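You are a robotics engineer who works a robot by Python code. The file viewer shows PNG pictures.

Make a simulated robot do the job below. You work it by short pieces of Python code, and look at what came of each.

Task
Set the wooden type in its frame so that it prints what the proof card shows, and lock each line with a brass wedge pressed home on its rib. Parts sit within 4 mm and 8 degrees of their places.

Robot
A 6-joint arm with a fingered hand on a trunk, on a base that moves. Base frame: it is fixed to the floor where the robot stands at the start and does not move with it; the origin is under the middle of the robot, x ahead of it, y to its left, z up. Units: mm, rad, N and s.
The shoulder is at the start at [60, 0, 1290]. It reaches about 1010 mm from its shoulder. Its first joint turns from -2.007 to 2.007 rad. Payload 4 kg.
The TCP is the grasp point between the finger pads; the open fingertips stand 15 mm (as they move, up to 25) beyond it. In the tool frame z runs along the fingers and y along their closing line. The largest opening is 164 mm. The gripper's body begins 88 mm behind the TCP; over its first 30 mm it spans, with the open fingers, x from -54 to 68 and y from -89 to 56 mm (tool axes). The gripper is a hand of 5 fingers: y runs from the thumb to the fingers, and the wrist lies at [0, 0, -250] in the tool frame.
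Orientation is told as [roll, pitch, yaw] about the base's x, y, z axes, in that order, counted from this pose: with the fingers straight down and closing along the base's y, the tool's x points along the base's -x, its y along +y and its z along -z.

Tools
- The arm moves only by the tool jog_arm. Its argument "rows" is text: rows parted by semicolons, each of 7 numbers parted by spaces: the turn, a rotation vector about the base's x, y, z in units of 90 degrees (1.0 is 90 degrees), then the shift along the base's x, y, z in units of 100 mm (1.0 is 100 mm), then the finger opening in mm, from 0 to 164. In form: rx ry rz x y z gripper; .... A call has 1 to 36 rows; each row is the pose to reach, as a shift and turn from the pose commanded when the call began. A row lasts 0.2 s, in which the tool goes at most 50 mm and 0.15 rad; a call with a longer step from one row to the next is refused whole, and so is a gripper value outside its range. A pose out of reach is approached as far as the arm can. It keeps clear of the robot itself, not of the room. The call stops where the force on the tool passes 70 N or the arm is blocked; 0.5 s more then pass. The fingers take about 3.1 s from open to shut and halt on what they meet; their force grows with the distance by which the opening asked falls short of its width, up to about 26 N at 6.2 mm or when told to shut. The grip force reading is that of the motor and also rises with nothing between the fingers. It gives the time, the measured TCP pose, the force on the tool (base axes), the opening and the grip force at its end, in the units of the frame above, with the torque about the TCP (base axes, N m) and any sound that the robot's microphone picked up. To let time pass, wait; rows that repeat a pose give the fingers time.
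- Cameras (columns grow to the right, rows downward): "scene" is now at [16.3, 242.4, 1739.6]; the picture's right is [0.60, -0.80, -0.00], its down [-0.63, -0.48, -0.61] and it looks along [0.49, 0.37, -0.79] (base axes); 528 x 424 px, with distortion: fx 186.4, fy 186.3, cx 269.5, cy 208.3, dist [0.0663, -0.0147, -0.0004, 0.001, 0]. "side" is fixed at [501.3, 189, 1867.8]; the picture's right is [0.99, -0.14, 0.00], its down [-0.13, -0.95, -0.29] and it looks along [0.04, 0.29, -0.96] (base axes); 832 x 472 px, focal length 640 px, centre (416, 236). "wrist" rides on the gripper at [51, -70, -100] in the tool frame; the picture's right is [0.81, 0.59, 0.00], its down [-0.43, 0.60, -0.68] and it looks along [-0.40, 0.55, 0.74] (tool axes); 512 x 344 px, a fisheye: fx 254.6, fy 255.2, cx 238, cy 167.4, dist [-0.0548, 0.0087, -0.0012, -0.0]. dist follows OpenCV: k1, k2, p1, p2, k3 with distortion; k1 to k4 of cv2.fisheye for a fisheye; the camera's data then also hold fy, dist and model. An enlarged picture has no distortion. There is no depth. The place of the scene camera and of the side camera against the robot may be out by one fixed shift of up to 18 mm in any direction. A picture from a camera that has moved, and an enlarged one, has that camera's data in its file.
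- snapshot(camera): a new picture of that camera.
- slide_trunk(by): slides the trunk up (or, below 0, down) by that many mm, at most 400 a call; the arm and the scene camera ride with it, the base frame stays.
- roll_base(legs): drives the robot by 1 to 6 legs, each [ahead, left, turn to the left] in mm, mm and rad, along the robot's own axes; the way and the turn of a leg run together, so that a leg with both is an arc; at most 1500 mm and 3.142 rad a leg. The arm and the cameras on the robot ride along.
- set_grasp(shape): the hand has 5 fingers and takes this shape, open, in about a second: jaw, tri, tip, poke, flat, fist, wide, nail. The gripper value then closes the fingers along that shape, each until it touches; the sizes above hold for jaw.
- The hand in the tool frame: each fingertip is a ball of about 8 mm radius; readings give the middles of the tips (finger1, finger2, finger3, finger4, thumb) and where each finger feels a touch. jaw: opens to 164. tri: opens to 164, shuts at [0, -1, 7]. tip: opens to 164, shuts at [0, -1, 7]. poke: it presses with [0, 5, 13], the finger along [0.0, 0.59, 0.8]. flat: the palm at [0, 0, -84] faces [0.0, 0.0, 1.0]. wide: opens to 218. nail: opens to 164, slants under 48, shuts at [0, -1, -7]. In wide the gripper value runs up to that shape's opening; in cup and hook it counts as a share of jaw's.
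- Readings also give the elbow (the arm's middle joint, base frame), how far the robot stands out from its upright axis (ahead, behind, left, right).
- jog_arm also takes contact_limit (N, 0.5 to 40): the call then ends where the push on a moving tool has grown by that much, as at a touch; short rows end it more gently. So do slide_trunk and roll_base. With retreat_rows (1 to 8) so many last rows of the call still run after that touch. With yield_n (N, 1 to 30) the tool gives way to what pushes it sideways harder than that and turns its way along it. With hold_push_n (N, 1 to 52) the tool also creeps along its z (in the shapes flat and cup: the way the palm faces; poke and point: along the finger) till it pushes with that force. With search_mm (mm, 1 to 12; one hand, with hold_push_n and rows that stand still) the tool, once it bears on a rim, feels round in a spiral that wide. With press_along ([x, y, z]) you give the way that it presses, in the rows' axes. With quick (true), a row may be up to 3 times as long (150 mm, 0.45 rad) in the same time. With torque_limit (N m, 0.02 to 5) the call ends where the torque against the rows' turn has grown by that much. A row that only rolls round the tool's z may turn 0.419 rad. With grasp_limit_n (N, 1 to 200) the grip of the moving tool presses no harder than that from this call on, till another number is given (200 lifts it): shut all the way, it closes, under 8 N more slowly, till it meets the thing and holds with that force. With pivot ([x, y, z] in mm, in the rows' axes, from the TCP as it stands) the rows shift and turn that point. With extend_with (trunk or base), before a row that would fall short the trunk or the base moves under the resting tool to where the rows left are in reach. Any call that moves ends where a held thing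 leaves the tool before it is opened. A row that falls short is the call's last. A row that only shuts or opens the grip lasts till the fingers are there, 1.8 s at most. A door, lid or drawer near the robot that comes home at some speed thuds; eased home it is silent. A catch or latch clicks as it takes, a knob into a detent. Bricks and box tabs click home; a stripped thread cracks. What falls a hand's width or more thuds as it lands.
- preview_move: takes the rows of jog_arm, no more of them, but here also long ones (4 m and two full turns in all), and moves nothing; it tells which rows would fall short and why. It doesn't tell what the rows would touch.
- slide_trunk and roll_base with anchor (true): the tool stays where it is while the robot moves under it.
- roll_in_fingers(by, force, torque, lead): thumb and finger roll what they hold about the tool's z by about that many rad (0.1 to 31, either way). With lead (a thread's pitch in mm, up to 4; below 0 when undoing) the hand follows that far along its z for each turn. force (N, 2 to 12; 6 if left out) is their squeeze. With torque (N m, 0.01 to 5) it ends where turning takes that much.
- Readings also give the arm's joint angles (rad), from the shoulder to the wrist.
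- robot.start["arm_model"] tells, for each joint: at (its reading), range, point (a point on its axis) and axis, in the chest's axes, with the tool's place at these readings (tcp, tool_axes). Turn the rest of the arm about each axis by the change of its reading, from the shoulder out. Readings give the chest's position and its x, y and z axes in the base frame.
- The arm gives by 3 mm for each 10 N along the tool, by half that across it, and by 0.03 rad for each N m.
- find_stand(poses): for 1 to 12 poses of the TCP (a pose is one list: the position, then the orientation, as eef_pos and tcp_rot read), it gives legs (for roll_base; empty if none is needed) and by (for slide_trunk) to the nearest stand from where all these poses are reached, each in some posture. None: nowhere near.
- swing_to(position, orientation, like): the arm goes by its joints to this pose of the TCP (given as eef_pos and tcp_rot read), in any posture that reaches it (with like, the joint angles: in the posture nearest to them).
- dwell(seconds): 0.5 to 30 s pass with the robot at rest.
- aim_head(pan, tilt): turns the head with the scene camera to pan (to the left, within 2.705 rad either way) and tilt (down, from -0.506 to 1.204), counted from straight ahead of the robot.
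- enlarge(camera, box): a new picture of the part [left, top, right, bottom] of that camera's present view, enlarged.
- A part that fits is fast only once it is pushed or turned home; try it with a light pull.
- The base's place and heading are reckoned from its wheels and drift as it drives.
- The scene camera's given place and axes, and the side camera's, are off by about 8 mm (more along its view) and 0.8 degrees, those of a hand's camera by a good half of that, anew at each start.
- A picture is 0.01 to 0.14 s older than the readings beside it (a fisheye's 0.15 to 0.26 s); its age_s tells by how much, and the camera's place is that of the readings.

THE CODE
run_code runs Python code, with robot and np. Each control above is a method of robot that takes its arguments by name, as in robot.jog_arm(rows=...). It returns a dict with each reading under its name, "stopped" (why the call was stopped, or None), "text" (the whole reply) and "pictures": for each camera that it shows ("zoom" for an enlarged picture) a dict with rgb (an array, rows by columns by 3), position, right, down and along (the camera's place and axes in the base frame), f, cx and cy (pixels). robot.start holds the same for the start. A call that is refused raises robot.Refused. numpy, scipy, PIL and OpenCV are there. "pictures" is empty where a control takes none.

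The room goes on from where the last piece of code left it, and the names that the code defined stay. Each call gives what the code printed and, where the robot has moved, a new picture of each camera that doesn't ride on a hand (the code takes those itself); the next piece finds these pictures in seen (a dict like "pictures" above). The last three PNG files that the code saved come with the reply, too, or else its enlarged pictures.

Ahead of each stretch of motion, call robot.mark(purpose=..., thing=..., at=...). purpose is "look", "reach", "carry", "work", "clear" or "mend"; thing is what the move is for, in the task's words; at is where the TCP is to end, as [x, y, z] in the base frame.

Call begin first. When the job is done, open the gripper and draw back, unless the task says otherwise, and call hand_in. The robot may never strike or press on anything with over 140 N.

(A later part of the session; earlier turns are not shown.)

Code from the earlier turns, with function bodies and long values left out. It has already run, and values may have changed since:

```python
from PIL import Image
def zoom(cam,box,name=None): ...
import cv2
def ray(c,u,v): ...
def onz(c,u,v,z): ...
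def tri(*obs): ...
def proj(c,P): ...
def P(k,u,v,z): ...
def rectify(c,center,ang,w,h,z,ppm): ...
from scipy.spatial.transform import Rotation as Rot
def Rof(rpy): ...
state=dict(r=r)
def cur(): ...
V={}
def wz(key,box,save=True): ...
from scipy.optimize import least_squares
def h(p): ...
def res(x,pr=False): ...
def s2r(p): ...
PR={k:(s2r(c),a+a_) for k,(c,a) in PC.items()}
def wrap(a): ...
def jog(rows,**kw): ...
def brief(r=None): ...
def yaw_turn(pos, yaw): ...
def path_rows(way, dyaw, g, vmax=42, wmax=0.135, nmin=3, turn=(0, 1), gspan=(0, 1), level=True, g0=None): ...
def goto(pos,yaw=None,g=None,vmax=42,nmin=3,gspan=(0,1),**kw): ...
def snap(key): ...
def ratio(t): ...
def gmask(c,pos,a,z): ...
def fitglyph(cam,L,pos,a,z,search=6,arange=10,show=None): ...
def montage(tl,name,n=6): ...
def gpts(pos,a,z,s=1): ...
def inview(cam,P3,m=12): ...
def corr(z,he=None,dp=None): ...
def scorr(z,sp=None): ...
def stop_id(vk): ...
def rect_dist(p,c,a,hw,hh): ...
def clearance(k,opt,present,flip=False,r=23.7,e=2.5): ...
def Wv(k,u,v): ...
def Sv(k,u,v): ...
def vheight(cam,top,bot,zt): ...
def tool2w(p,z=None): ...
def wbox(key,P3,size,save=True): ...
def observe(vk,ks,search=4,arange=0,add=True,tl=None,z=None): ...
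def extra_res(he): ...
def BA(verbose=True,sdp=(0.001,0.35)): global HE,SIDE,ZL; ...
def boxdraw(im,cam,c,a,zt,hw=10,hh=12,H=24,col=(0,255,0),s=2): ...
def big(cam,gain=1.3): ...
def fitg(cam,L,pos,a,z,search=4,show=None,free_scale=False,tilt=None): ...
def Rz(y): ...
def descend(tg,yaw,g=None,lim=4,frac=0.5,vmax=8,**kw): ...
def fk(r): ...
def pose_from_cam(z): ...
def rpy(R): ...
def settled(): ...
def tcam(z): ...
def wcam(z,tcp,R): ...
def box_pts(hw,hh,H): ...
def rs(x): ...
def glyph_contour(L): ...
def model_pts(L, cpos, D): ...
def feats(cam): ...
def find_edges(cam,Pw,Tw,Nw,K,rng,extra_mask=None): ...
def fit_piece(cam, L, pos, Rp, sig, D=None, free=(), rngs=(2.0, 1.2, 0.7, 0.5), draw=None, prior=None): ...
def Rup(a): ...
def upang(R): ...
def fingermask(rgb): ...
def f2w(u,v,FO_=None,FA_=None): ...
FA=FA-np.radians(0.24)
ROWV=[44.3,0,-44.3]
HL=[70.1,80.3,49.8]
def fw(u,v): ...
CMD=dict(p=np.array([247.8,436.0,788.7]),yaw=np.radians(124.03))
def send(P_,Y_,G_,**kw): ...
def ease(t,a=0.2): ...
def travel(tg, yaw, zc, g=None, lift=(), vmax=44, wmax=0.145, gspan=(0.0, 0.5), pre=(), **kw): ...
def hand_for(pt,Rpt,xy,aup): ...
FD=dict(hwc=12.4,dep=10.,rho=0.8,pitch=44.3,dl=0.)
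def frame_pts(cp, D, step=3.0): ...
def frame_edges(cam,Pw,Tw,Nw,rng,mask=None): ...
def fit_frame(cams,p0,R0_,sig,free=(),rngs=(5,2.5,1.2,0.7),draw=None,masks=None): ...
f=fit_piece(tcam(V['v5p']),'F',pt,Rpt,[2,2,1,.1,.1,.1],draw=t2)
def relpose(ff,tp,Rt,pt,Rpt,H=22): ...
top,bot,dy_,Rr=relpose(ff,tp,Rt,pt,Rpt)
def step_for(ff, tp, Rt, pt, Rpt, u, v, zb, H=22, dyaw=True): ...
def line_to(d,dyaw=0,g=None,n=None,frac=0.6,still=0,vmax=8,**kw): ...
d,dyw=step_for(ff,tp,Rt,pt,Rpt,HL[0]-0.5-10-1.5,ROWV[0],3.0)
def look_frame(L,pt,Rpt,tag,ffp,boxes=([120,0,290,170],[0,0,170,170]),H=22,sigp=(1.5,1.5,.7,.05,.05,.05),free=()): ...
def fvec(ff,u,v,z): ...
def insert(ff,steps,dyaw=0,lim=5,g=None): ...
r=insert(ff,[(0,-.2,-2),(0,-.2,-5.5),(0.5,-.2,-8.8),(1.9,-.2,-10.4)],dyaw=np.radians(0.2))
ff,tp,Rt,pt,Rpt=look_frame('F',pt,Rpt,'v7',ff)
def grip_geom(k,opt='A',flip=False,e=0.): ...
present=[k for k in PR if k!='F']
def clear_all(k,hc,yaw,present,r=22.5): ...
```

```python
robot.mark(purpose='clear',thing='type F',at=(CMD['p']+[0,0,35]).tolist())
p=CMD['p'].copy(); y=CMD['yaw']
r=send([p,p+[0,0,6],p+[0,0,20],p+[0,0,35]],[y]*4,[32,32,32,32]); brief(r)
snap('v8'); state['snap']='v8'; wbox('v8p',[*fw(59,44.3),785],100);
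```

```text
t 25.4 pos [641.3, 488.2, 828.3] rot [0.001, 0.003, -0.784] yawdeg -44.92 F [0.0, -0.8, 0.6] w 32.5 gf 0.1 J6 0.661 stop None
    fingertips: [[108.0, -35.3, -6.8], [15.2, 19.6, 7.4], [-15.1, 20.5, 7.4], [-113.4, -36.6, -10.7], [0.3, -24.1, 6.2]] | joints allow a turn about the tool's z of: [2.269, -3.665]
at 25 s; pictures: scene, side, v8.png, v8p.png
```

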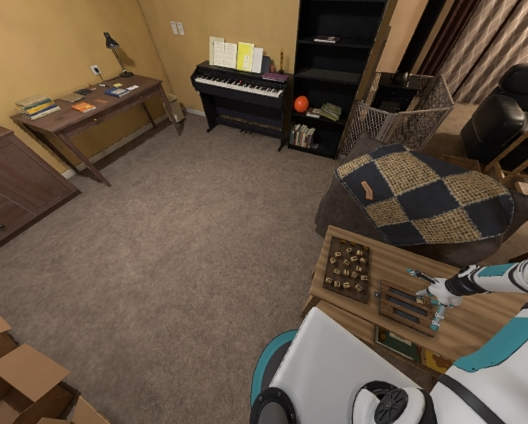

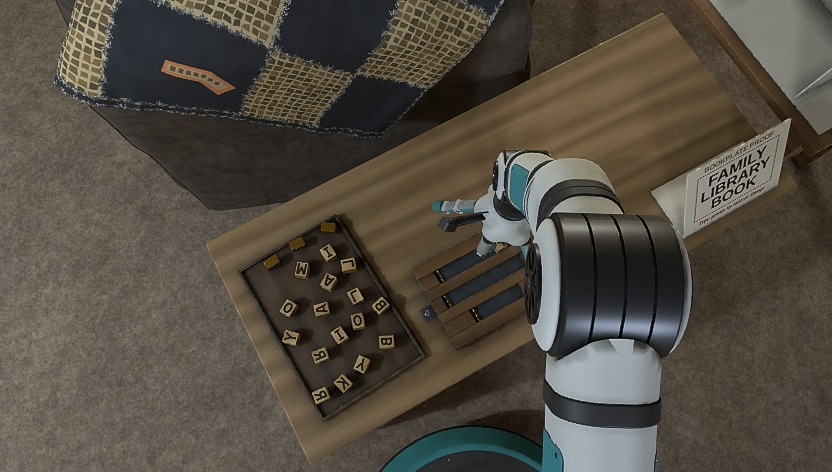

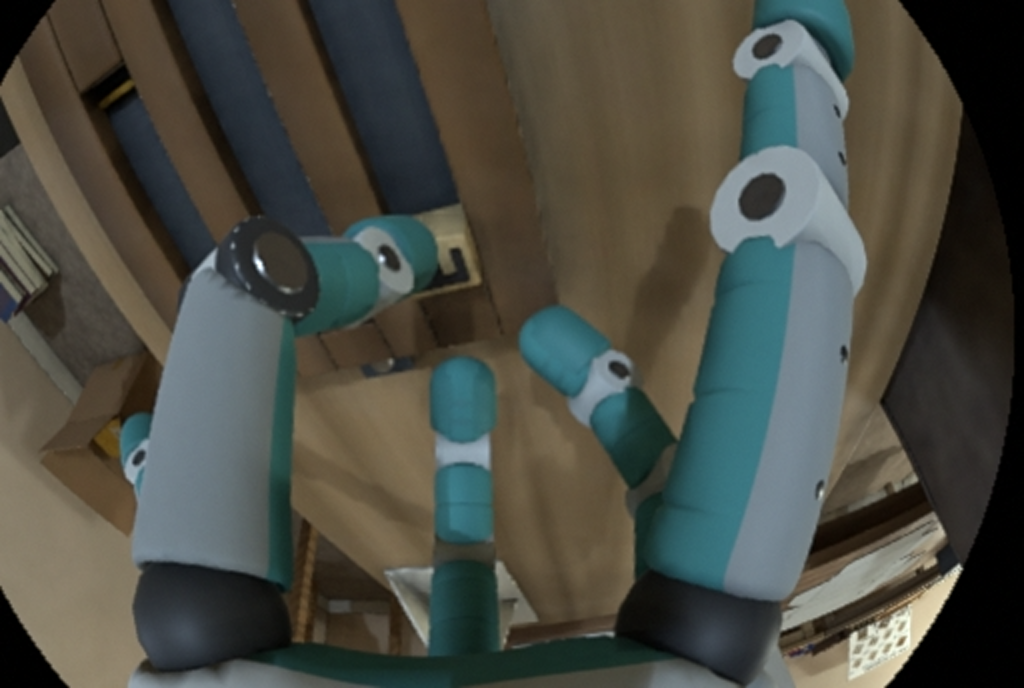

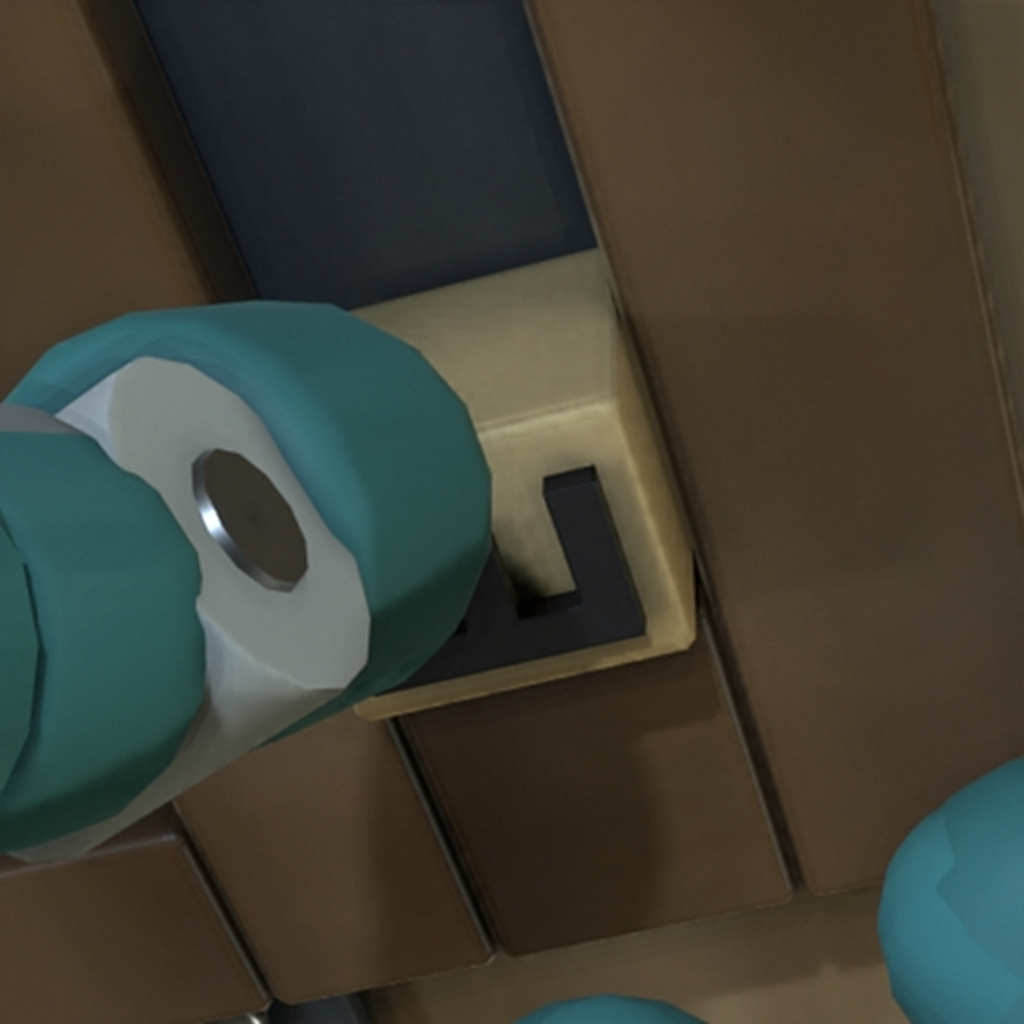

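```python
import itertools
def geom(k,dl,flip=False):
    # dl: hand yaw against the line (deg). returns hand centre, yaw
    c,a=PR[k]; a=a+(np.pi if flip else 0); ex=np.array([np.sin(a),-np.cos(a)]); ey=np.array([np.cos(a),np.sin(a)])
    B=dl>90; d=np.radians(180-dl if B else dl); a3=np.radians(54)+d; at=np.radians(-90)+d
    r=37.2/(np.sin(a3)-np.sin(at)); oy=r*(np.sin(a3)+np.sin(at))/2; e=np.interp(np.degrees(d),[0,4,18],[4.3,4.3,4.5])
    if k[0]=='W': e=np.interp(np.degrees(d),[4,18],[6,5])
    return c-e*ex-(-oy if B else oy)*ey,a-np.pi/2+np.radians(dl)
def clr(k,hc,yaw,present,r=23.7):
    out=[]
    for ang,rs_,rad in [(-90,(r,r+2.5),8.3),(54,(r,r+2.5),8.3),(126,(r,r+2.5),8.3),(-18,(102,110,118),8.5),(198,(102,110,118),8.5)]:
        dv=np.array([np.cos(yaw+np.radians(ang)),np.sin(yaw+np.radians(ang))])
        m=min([(min(rect_dist(hc+dv*s,*PR[j],8 if j[0]=='W' else 10,12) for s in rs_)-rad,j) for j in present if j!=k] or [(99,'')]); out.append((round(float(m[0]),1),m[1]))
    return out
def j6(hc,yaw): return wrap(np.arctan2(hc[1]+62,hc[0]-576)-yaw-np.pi/2)
ROWS=['FAMILY','LIBRARY','BOOK']
def options(k,row,idx,present):
    res=[]
    for flip in ([False,True] if k[0] in 'IOW' else [False]):
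        dls=[2,4,6] + ([10,14,18,22] if idx<4 else [])
        if row==0: dls+=[178,176,174]+([170,166,162] if idx<4 else [])
        elif idx<3: dls+=[162]
        for dl in dls:
            hc,yaw=geom(k,dl,flip); j=j6(hc,yaw)
            if abs(j)>2.9: continue
            c=clr(k,hc,yaw,present); pin=min(c[:3]); idle=min(c[3:]); jp=j6(fw(0,0),FA+np.radians(dl))
            cost=max(0,2-pin[0])*3+min(12,max(0,1-idle[0]))*0.8+abs(j-jp)*0.5+(1.0 if dl>90 else 0)+abs((dl if dl<90 else 180-dl)-(4 if idx>=4 else 10))*0.02
            res.append((round(cost,1),k,dl,flip,pin,idle,round(np.degrees(j))))
    return sorted(res)
seq=[(r_,i,L) for r_,w in enumerate(ROWS) for i,L in enumerate(w)][1:]
beam=[(0,[],frozenset(k for k in PR if k!='F'))]; cache={}
for r_,i,L in seq:
    nb={}
    for cst,pl,pres in beam:
        for k in [k for k in pres if k[0]==L]:
            op=options(k,r_,i,pres)
            if not op: continue
            key=pres-{k}
            if key not in nb or nb[key][0]>cst+op[0][0]: nb[key]=(cst+op[0][0],pl+[op[0]],key)
    beam=sorted(nb.values(),key=lambda b:b[0])[:40]
print(beam[0][0])
for s,o in zip(seq,beam[0][1]): print(s,o)
```

```text
16.9
(0, 1, 'A') (np.float64(0.8), 'A1', 10, False, (2.9, 'L1'), (2.8, 'W2'), -133)
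(0, 2, 'M') (np.float64(1.0), 'M', 6, False, (10.5, 'W2'), (4.1, 'L1'), -145)
(0, 3, 'I') (np.float64(0.3), 'I2', 4, False, (7.0, 'A2'), (5.4, 'B1'), -7)
(0, 4, 'L') (np.float64(6.6), 'L2', 178, False, (0.6, 'O2'), (6.9, 'Y1'), 0)
(0, 5, 'Y') (np.float64(1.8), 'Y2', 176, False, (3.5, 'K'), (3.1, 'R1'), 58)
(1, 0, 'L') (np.float64(0.7), 'L1', 22, False, (6.8, 'I1'), (0.9, 'B1'), -98)
(1, 1, 'I') (np.float64(0.4), 'I1', 18, False, (8.3, 'W3'), (4.1, 'O1'), -24)
(1, 2, 'B') (np.float64(0.3), 'B2', 10, False, (15.7, 'O2'), (17.6, 'B1'), -78)
(1, 3, 'R') (np.float64(1.2), 'R1', 10, False, (25.3, 'Y1'), (2.5, 'O1'), 95)
(1, 4, 'A') (np.float64(0.4), 'A2', 2, False, (10.8, 'O1'), (20.2, 'W3'), -76)
(1, 5, 'R') (np.float64(1.2), 'R2', 2, False, (2.3, 'K'), (1.1, 'Y1'), 107)
(1, 6, 'Y') (np.float64(0.0), 'Y1', 4, False, (16.8, 'O1'), (40.3, 'O1'), -38)
(2, 0, 'B') (np.float64(0.9), 'B1', 6, False, (3.1, 'O2'), (49.2, 'O1'), 63)
(2, 1, 'O') (np.float64(0.4), 'O2', 10, False, (62.6, 'K'), (49.0, 'K'), 6)
(2, 2, 'O') (np.float64(0.7), 'O1', 10, True, (59.2, 'W1'), (25.1, 'W1'), -121)
(2, 3, 'K') (np.float64(0.2), 'K', 10, False, (204.4, 'W1'), (215.9, 'W3'), -17)
at 25 s; pictures: none, as the robot has not moved
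```

```python
PLAN={s:o for s,o in zip(seq,beam[0][1])}
ZFACE=787.4; TOFF=np.array([1.8,0.0])
present=set(k for k in PR if k!='F')
def cmd_pose(z):
    _,R=pose_from_cam(z); return CMD['p'].copy(),R
def measure_tray(k,tag,flip=False,prior=None,save=True):
    snap(tag); state['snap']=tag; tp,Rt=cmd_pose(V[tag])
    c,a=prior if prior else (PR[k][0]+TOFF,PR[k][1]); L=k[0]
    uv=proj(wcam(V[tag],tp,Rt),[*c,ZFACE-8])[0]; z=wz(tag+'p',[uv[0]-50,uv[1]-50,uv[0]+50,uv[1]+50],False); cam=wcam(z,tp,Rt); best=None
    for off in ([(0,0),(2,0),(-2,0),(0,2),(0,-2)] if not prior else [(0,0)]):
        t2=[]; f=fit_piece(cam,L,[*(c+off),ZFACE],Rup(a),[4,4,0.8,.004,.004,.02],draw=t2); s=f['inl'][0]+f['inl'][2]
        if best is None or s>best[0]: best=(s,f,t2[0])
    f=best[1]; Image.fromarray(best[2]).save('fit_'+tag+'.png')
    print('  ',k,'at',f['p'],'d',f['p'][:2]-c,'da %.1f'%np.degrees(wrap(upang(f['R'])-a)),f['inl'])
    return f
def approach(k,dl,flip=False,pre=(),lift=(),g=32,zh=814,zc=836):
    hc,yaw=geom(k,dl,flip); hc=hc+TOFF
    robot.mark(purpose='reach',thing=('type '+k[0]) if k[0]!='W' else 'brass wedge',at=[*hc,790.2])
    brief(travel([*hc,zh],yaw,zc,g=g,pre=pre,lift=lift))
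    state['pick']=(k,dl,flip); state['f']=measure_tray(k,'h'+k)
def down(zt=2.8):
    k,dl,flip=state['pick']; f=state['f']; old=PR[k]; PR[k]=(f['p'][:2],upang(f['R'])); hc,yaw=geom(k,dl,flip); PR[k]=old
    d=np.array([*hc,f['p'][2]+zt])-CMD['p']; r=line_to(d,wrap(yaw-CMD['yaw']),frac=0.4,contact_limit=4); brief(r)
    f2=measure_tray(k,'g'+k,prior=(f['p'][:2],upang(f['R']))); tp,Rt=cmd_pose(V['g'+k])
    Rp=f2['R']@(np.diag([-1.,-1,1]) if flip else np.eye(3))
    state['pt']=(f2['p']-tp)@Rt; state['Rpt']=Rt.T@Rp; state['f2']=f2; print('   in tool',state['pt'])
approach('A1',10)
```

```text
rows 28 turn 202 J6 -2.32
t 31.5 pos [346.4, 435.5, 814.0] rot [-0.002, 0.004, 2.748] yawdeg 157.45 F [-0.2, 1.0, 0.3] w 32.1 gf 0.0 J6 -2.307 stop None
    fingertips: [[108.0, -35.3, -6.8], [14.5, 20.2, 7.2], [-14.9, 20.4, 6.8], [-113.4, -36.6, -10.7], [0.3, -24.1, 6.2]] | joints allow a turn about the tool's z of: [5.236, -0.698]
   A1 at [342.28 440.   786.06] d [-0.51  1.32] da 0.2 (58, 100, 48, 84)
at 31 s; pictures: scene, side, hA1.png, fit_hA1.png
```

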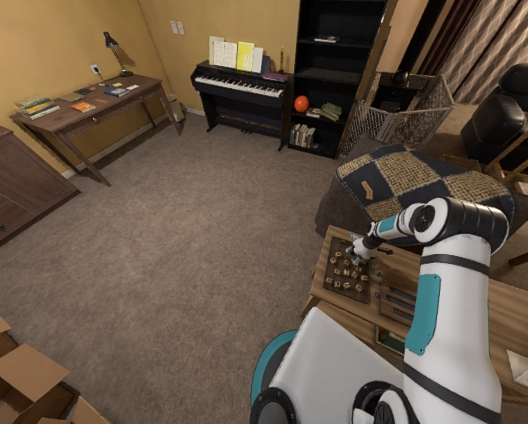

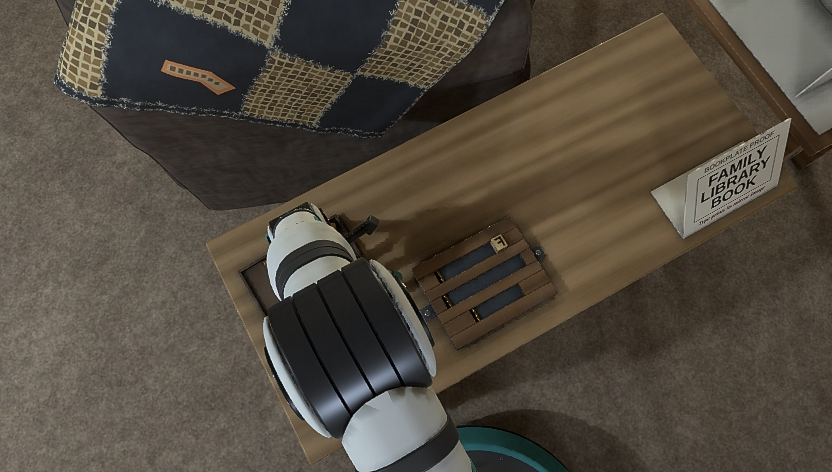

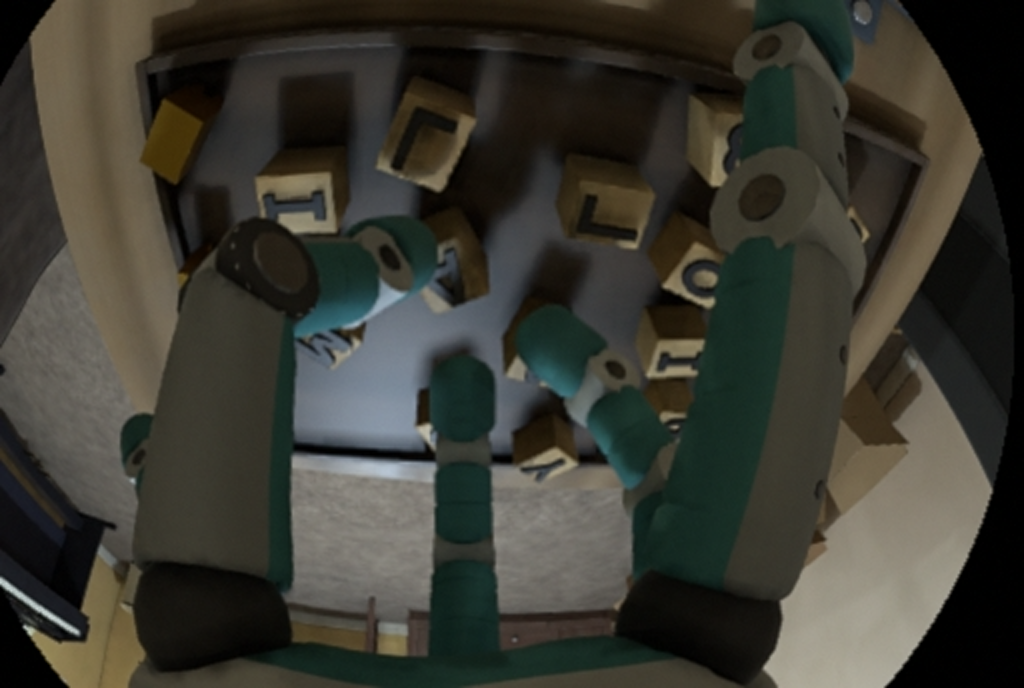

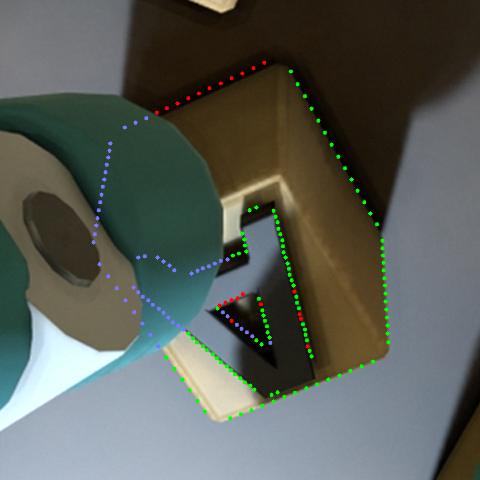

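```python
def locate(k,tag,save=True):
    # offset of the tray map seen from here, from the piece and its neighbours
    snap(tag); state['snap']=tag; tp,Rt=cmd_pose(V[tag]); c0=wcam(V[tag],tp,Rt); rays=[]; tl=[]
    cand=sorted([j for j in present if j[0]!='W' or j==k],key=lambda j:np.linalg.norm(PR[j][0]-PR[k][0]))[:7]; fk_=None
    for j in cand:
        c,a=PR[j][0]+TOFF,PR[j][1]; uv=proj(c0,[*c,ZFACE-8])[0]
        if not(40<uv[0]<470 and 25<uv[1]<300): continue
        if j!=k and (uv[0]>345 or (uv[0]<185 and uv[1]>105)): continue
        x0,y0=np.clip(uv[0]-50,0,412),np.clip(uv[1]-50,0,244); z=wz(tag+j,[x0,y0,x0+100,y0+100],False); cam=wcam(z,tp,Rt); best=None
        for off in [(0,0),(1.5,0),(-1.5,0),(0,1.5),(0,-1.5)]:
            t2=[]; f=fit_piece(cam,j[0],[*(c+off),ZFACE-0.7],Rup(a),[4,4,0.8,.003,.003,.015],draw=t2); s=f['inl'][0]+f['inl'][2]
            if best is None or s>best[0]: best=(s,f,t2[0])
            if s>0.85*(f['inl'][1]+f['inl'][3]): break
        f=best[1]; frac=best[0]/(f['inl'][1]+f['inl'][3]); print('    ',j,f['p']-[*c,ZFACE],'da %.1f'%np.degrees(wrap(upang(f['R'])-a)),'%.2f'%frac)
        if frac>0.45: rays.append((j,f['p'],frac)); tl.append(best[2])
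        if j==k: fk_=f
        del V[tag+j]
    o_=c0['position']
    def rs(x):
        out=[[(x[2]+0.7)/1.0]]
        for j,p,fr in rays:
            q=np.array([*(PR[j][0]+TOFF),ZFACE])+x; d=(p-o_)/np.linalg.norm(p-o_); e=q-p; al=e@d
            out+=[(e-al*d)/0.25*fr,[al/1.2*fr]]
        return np.concatenate(out)
    o=least_squares(rs,[0,0,0],loss='soft_l1'); p=np.array([*(PR[k][0]+TOFF),ZFACE])+o.x
    own=[r for r in rays if r[0]==k]
    if own:
        d=own[0][1]-o_; q=o_+d*(p[2]-o_[2])/d[2]; print('   map',p,'own',q); 
        p=(p+q)/2 if np.linalg.norm(p-q)<1.2 else q
    if tl: montage([cv2.resize(t,(320,320)) for t in tl[:4]],'fit_'+tag+'.png',min(4,len(tl)))
    print('   offset',o.x); a=PR[k][1] if not own else PR[k][1]+0.5*wrap(upang(fk_['R'])-PR[k][1])
    return dict(p=p,R=Rup(a))
state['f']=locate('A1','hA1')
def approach(k,dl,flip=False,pre=(),lift=(),g=32,zh=814,zc=836):
    hc,yaw=geom(k,dl,flip); hc=hc+TOFF
    robot.mark(purpose='reach',thing=('type '+k[0]) if k[0]!='W' else 'brass wedge',at=[*hc,790.2])
    brief(travel([*hc,zh],yaw,zc,g=g,pre=pre,lift=lift))
    state['pick']=(k,dl,flip); state['f']=locate(k,'h'+k)
assert np.linalg.norm(state['f']['p']-[342.3,440,786.5])<2
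down()
```

```text
A1 [-0.85  1.11 -1.83] da 0.2 0.58
     L1 [-0.89  0.65 -1.19] da 0.3 0.71
     A2 [-1.67  3.41 -1.44] da -0.8 0.26
     I1 [-1.13  0.64 -2.14] da -0.0 0.71
     L2 [-1.02  0.81 -2.03] da 0.1 0.80
     O1 [-0.35  1.18 -1.02] da -0.4 0.20
   map [341.76 439.44 785.48] own [341.88 439.77 785.48]
   offset [-1.03  0.75 -1.92]
t 33.0 pos [343.7, 435.8, 789.4] rot [-0.002, 0.004, 2.748] yawdeg 157.45 F [-0.7, 0.5, 0.1] w 32.1 gf 0.1 J6 -2.306 stop None
    fingertips: [[108.0, -35.3, -6.8], [14.5, 20.2, 7.2], [-14.9, 20.4, 6.8], [-113.4, -36.6, -10.7], [0.3, -24.1, 6.2]] | joints allow a turn about the tool's z of: [5.236, -0.698]
   A1 at [341.89 440.11 785.89] d [0.07 0.51] da 0.0 (87, 95, 46, 84)
   in tool [-4.32 -2.06  2.39]
at 33 s; pictures: scene, side, fit_hA1.png, gA1.png, fit_gA1.png
```

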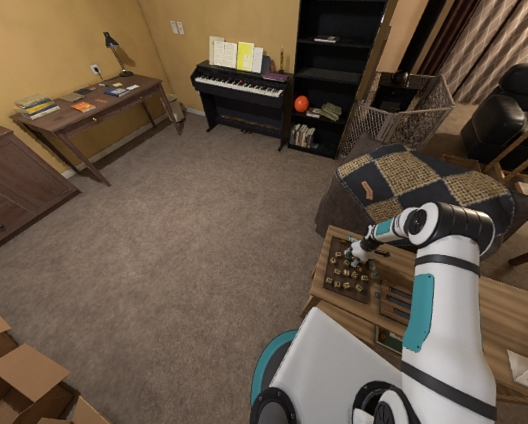

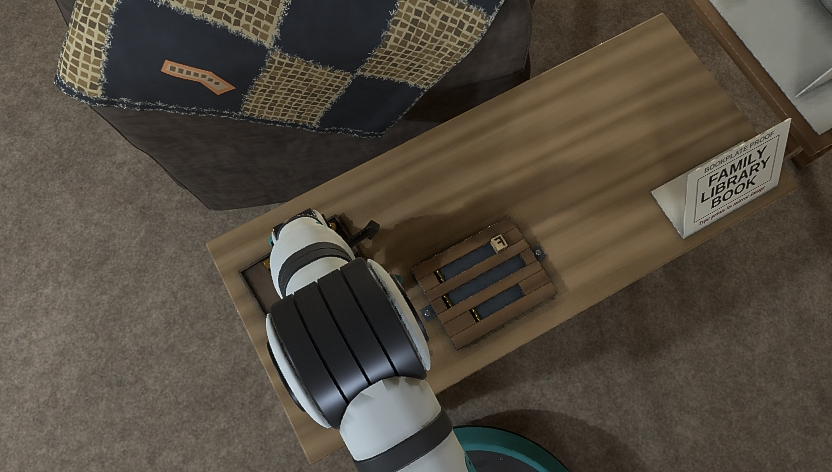

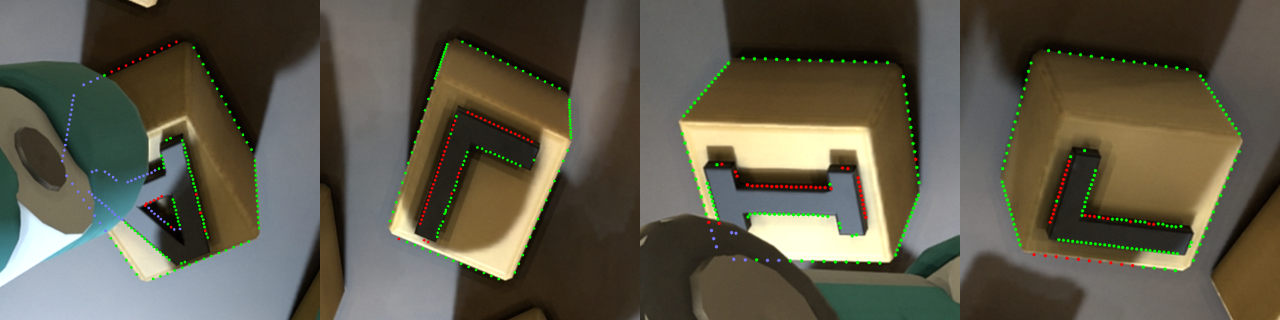

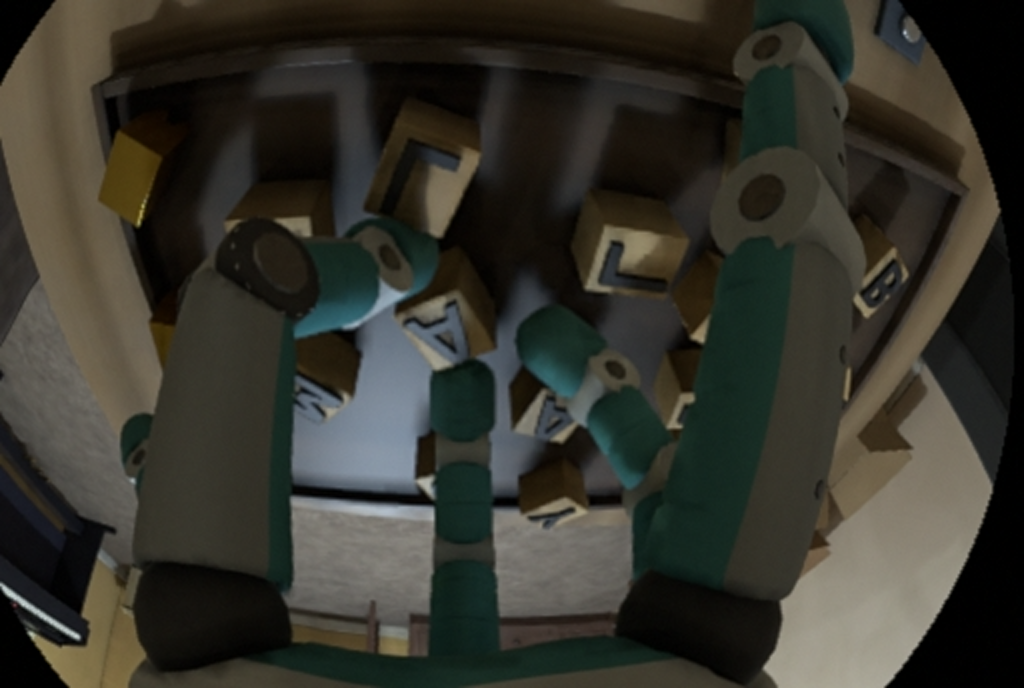

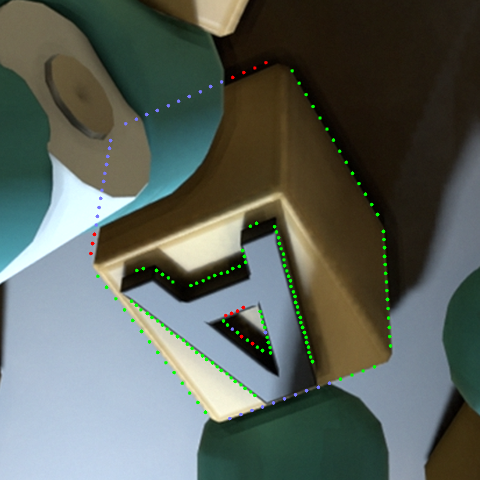

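```python
FR=dict(p=np.array([607.9,417.8,777.0]),R=Rot.from_euler('z',np.radians(24.05)).as_matrix()); FAc=np.radians(24.05)
ROWNAME=['top line','middle line','bottom line']
EDGE=[HL[0]-21.1,HL[1],HL[2]]   # u of the free face of each line
def carry(row,gap=6.,zfoot=5.,gc=18,lim=8,hw=10,H=22,u=None,zc=834):
    k,dl,flip=state['pick']; pt,Rpt=state['pt'],state['Rpt']; u=EDGE[row]-hw-gap if u is None else u
    w=FR['p']+FR['R']@[u,ROWV[row],zfoot+H]; a0=upang(Rz(0)@Rpt); yaw=FAc+np.pi/2-a0; tg=w-Rz(yaw)@pt
    robot.mark(purpose='carry',thing=(('type '+k[0]) if k[0]!='W' else 'brass wedge')+' to the '+ROWNAME[row],at=(tg+fvec(FR,gap,0,-zfoot-8)).tolist())
    r=travel(tg,yaw,zc,pre=[(CMD['p'].copy(),gc)],lift=(6,17,30),grasp_limit_n=lim); brief(r); present.discard(k); return r
carry(0)
snap('c1'); state['snap']='c1'; wbox('c1p',tool2w(state['pt']+[0,0,14]),120);
```

```text
rows 22 turn -124 J6 -0.66
t 38.4 pos [614.8, 469.3, 804.9] rot [-0.005, 0.002, 0.59] yawdeg 33.80 F [0.0, 0.1, -0.4] w 21.5 gf 7.9 J6 -0.66 stop None
    fingertips: [[95.2, -30.7, 2.2], [8.1, 10.9, 5.3], [-12.8, 15.4, 5.9], [-89.3, -29.1, 5.4], [0.5, -18.9, 5.8]] | touch: [-, [1.7, 9.1, 5.0], [-9.9, 10.0, 5.6], -, [-2.4, -12.5, 6.9]] | joints allow a turn about the tool's z of: [3.665, -2.269]
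at 38 s; pictures: scene, side, c1.png, c1p.png
```

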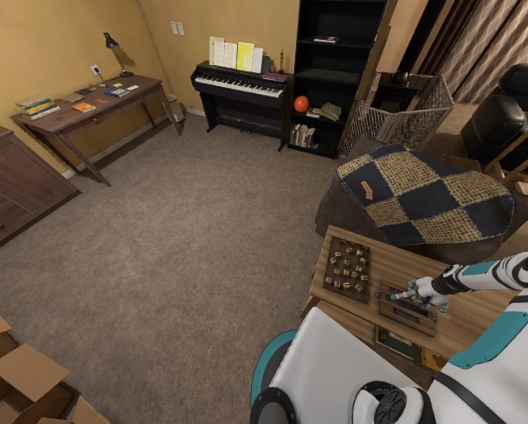

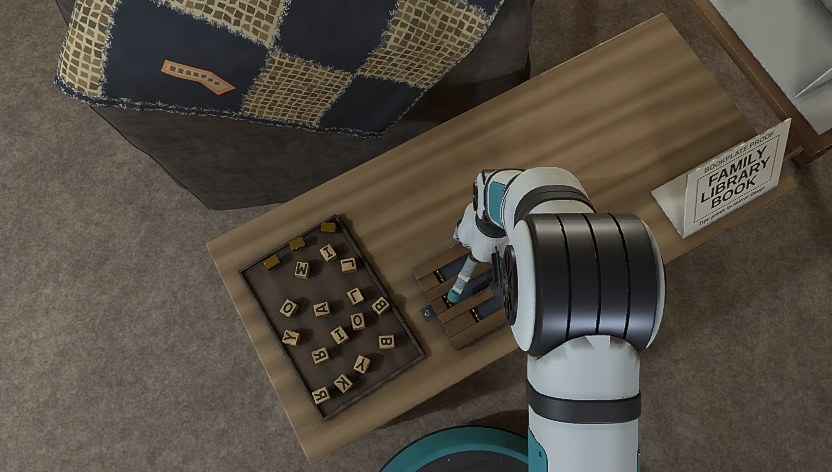

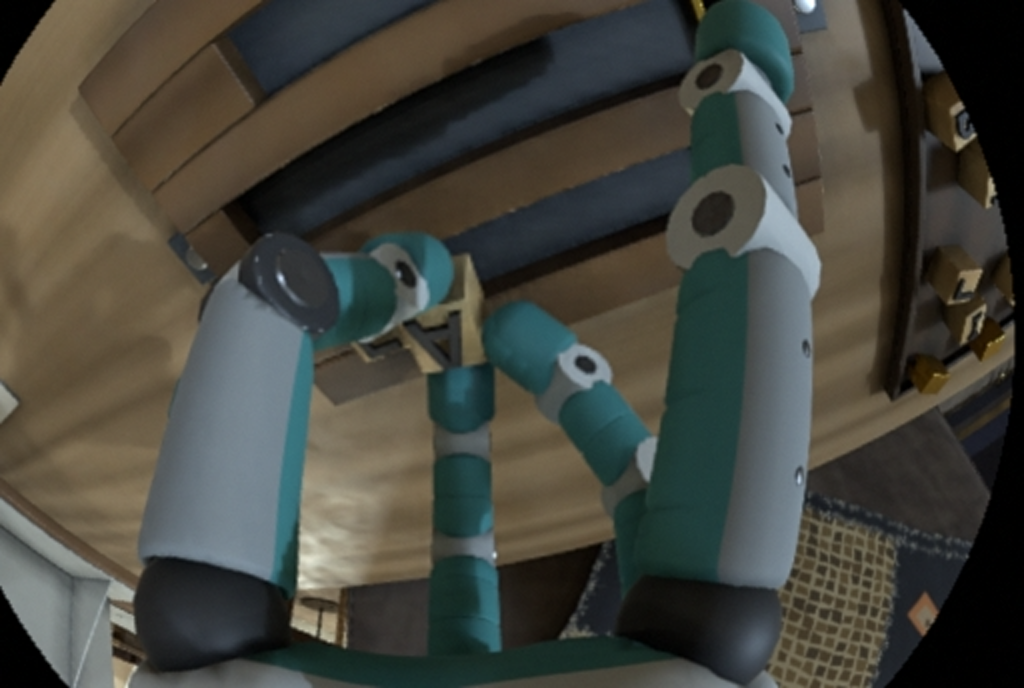

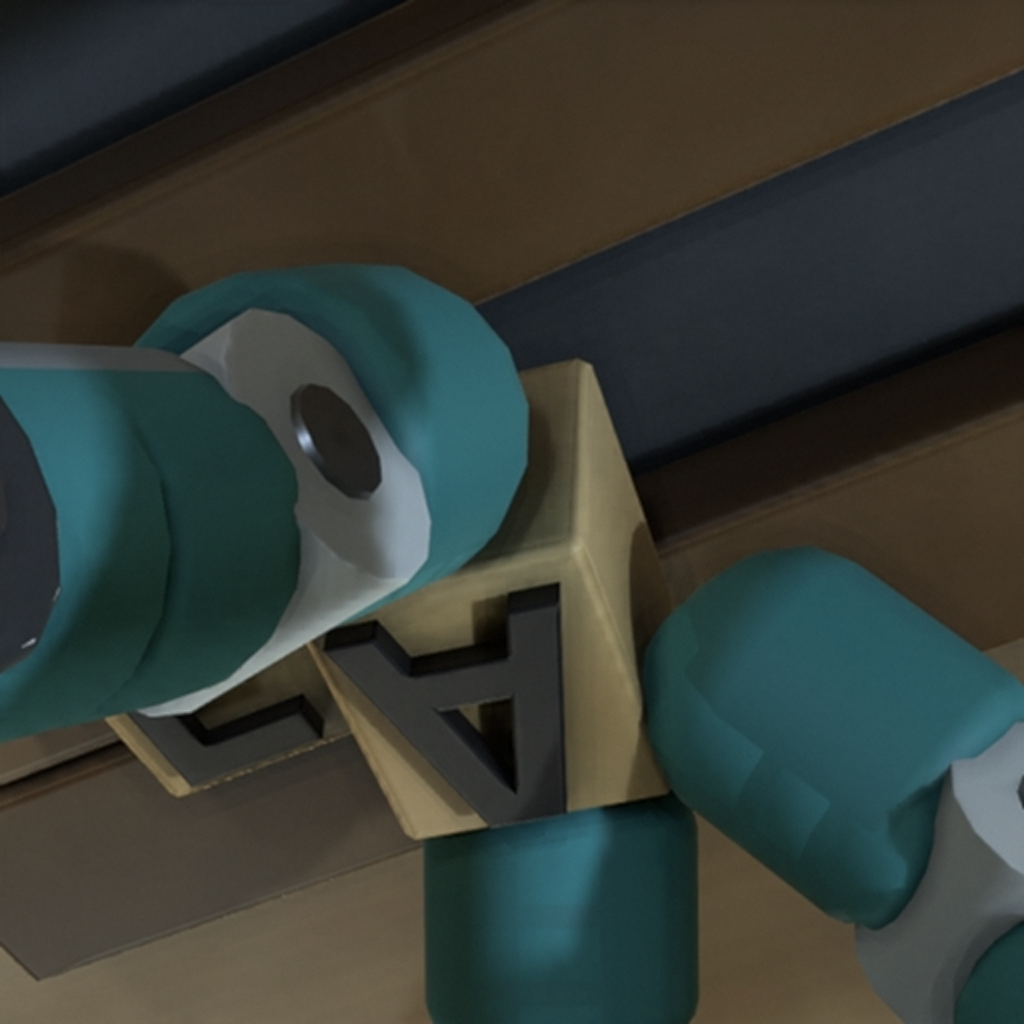

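```python
def inhand(z,L,pt,Rpt,multi=True,draw=None):
    cam=tcam(z); res=[]
    starts=[(np.zeros(3),Rpt)]
    if multi:
        # also try the pose that the pinch squares it to
        a0=np.arctan2(Rpt[1,0],Rpt[0,0]); sq=min([np.radians(x) for x in (198,162,-18,18,108,72,-72,-108)],key=lambda x:abs(wrap(x-a0)))
        for fr in (0.5,1.0):
            Rq=Rot.from_euler('z',fr*wrap(sq-a0)).as_matrix()@Rpt
            for off in (0,1.5,3): starts.append((off*Rq[:,0],Rq))
    for off,Rq in starts:
        t2=[]; f=fit_piece(cam,L,pt+off,Rq,[2.5,2.5,0.8,.06,.06,.1],draw=t2); res.append((f['inl'][0]+f['inl'][2],f,t2[0]))
    s,f,im=max(res,key=lambda x:x[0])
    if draw is not None: draw.append(im)
    return f
def frame_boxes(tp,Rt,tag,row):
    c0=wcam(V[tag],tp,Rt); ks=[]
    for i,b in enumerate(([60,0,220,160],[200,0,360,160])): wz(tag+str(i),b,False); ks.append(tag+str(i))
    return ks
def look(tag,row,multi=True,new=True,H=22):
    k=state['pick'][0]; L=k[0]
    if new: snap(tag); state['snap']=tag; wbox(tag+'p',tool2w(state['pt']+[0,0,14]),120,False)
    tp,Rt=cmd_pose(V[tag]); ks=[tag+'p']+frame_boxes(tp,Rt,tag,row); cams=[wcam(V[q],tp,Rt) for q in ks]; tl=[]
    ff=fit_frame(cams,FR['p'],FR['R'],[2,2,2,.003,.003,.01],draw=tl,rngs=(4,2,1.0,0.6))
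    t2=[]; f=inhand(V[tag+'p'],L,state['pt'],state['Rpt'],multi,t2); montage([cv2.resize(t,(600,600)) for t in tl+t2],'fit_'+tag+'.png',2)
    state['pt'],state['Rpt']=f['p'],f['R']; top,bot,dy_,Rr=relpose(ff,tp,Rt,f['p'],f['R'],H)
    print('   frame',ff['p'],round(np.degrees(upang(ff['R']))-90,2),ff['n'],ff['nend'],'sd',ff['sd'][:3])
    print('   in hand',f['p'],f['inl'],'| top',top,'foot',bot,'yaw',round(np.degrees(dy_),2),'tilt',np.degrees(Rr[:2,2]))
    if state['r'].get('touch'): print('   touch',[((np.array(t)-f['p'])@f['R']).round(1).tolist() for t in state['r']['touch'] if t is not None])
    state.update(ff=ff,tp=tp,Rt=Rt,top=top,bot=bot,dy=dy_,Rr=Rr,inl=f['inl'])
look('c1',0,new=False)
```

```text
frame [610.68 419.84 776.7 ] 23.62 186 15 sd [0.12 0.07 0.12]
   in hand [-6.1  -0.98  1.82] (91, 97, 31, 84) | top [30.86 45.1  27.98] foot [30.1  45.14  5.99] yaw -9.73 tilt [ 1.97 -0.1 ]
   touch [[-10.6, 6.8, -3.6], [-0.0, 11.6, -3.8], [0.6, -12.1, -5.1]]
at 38 s; pictures: fit_c1.png
```

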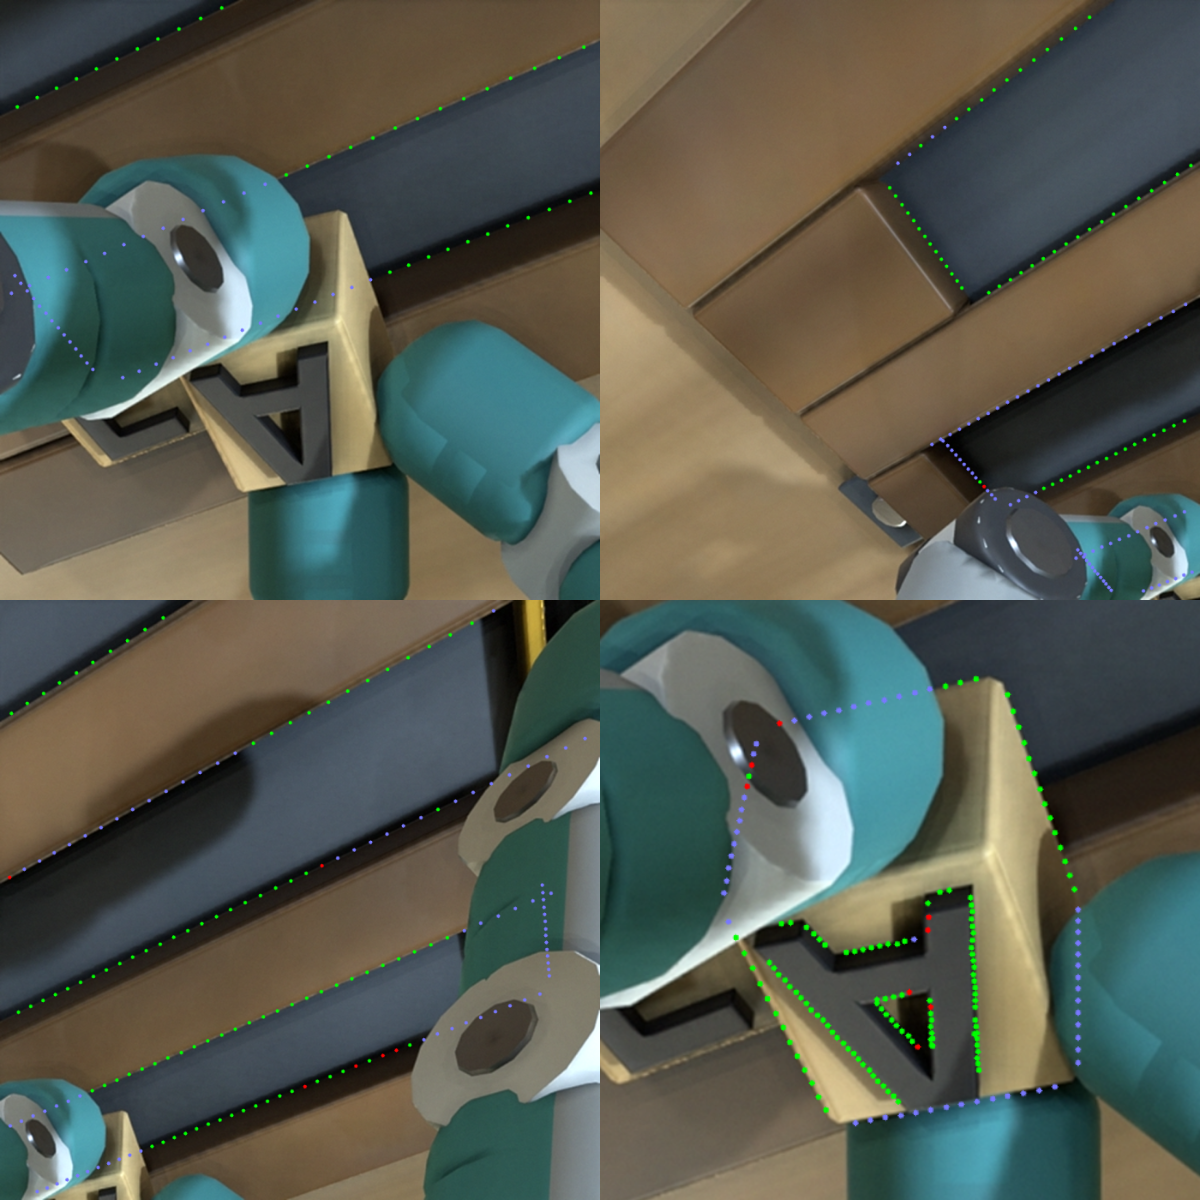

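```python
def put(row,u_in,u_end,z_end=-7.0,H=22,lim=4,z_al=2.5,**kw):
    ff,tp,Rt,pt,Rpt=[state[k] for k in ('ff','tp','Rt','pt','Rpt')]; v=ROWV[row]; b=state['bot']; P_=[];Y_=[]
    d_al,dyw=step_for(ff,tp,Rt,pt,Rpt,u_in,v,z_al,H); n=max(1,int(np.ceil(max(abs(dyw)/0.1,np.linalg.norm(d_al)/5))))
    for i in range(1,n+1): P_.append(CMD['p']+d_al*i/n); Y_.append(CMD['yaw']+dyw*i/n)
    for u,z in ((u_in,0.8),(u_in,-1.8),(u_in+0.15*(u_end-u_in),0.6*z_end-0.6),(u_in+0.6*(u_end-u_in),z_end),(u_end,z_end)):
        P_.append(CMD['p']+step_for(ff,tp,Rt,pt,Rpt,u,v,z,H)[0]); Y_.append(CMD['yaw']+dyw)
    r=send(P_,Y_,[state['g']]*len(P_),contact_limit=lim,**kw); brief(r); print('   force in frame axes',np.array(r['force'])@ff['R'],'torque',r['wrist_torque']); return r
r=put(0,37.3,40.3)
look('c2',0,multi=False)
```

```text
t 40.7 pos [623.3, 471.3, 794.1] rot [-0.001, 0.001, 0.754] yawdeg 43.20 F [-1.7, -2.3, -0.1] w 21.8 gf 7.5 J6 -0.843 stop stopped in row 7: the force on the tool changed by as much as was asked; the commanded pose now lies on the row's line, as far along as the tool got
    fingertips: [[95.2, -30.7, 2.2], [8.1, 10.9, 5.3], [-11.6, 15.8, 6.8], [-89.3, -29.1, 5.4], [0.5, -18.9, 5.8]] | touch: [-, [2.7, 8.8, 5.7], [-8.6, 9.7, 6.3], -, [-1.8, -12.7, 6.2]] | joints allow a turn about the tool's z of: [3.84, -2.094] | stopped in row 7: the force on the tool changed by as much as was asked; the commanded pose now lies on the row's line, as far along as the tool got
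   force in frame axes [-2.48 -1.43 -0.1 ] torque [-0.01, -0.02, 0.02]
   frame [611.27 418.32 777.34] 24.06 132 21 sd [0.1  0.11 0.21]
   in hand [-5.5  -1.17  1.66] (94, 97, 28, 84) | top [40.99 45.28 14.5 ] foot [40.14 45.33 -7.48] yaw 0.11 tilt [ 2.23 -0.13]
   touch [[-10.8, 6.8, -4.5], [-0.4, 11.3, -4.7], [0.4, -12.1, -4.5]]
at 41 s; pictures: scene, side, c2.png, fit_c2.png
```

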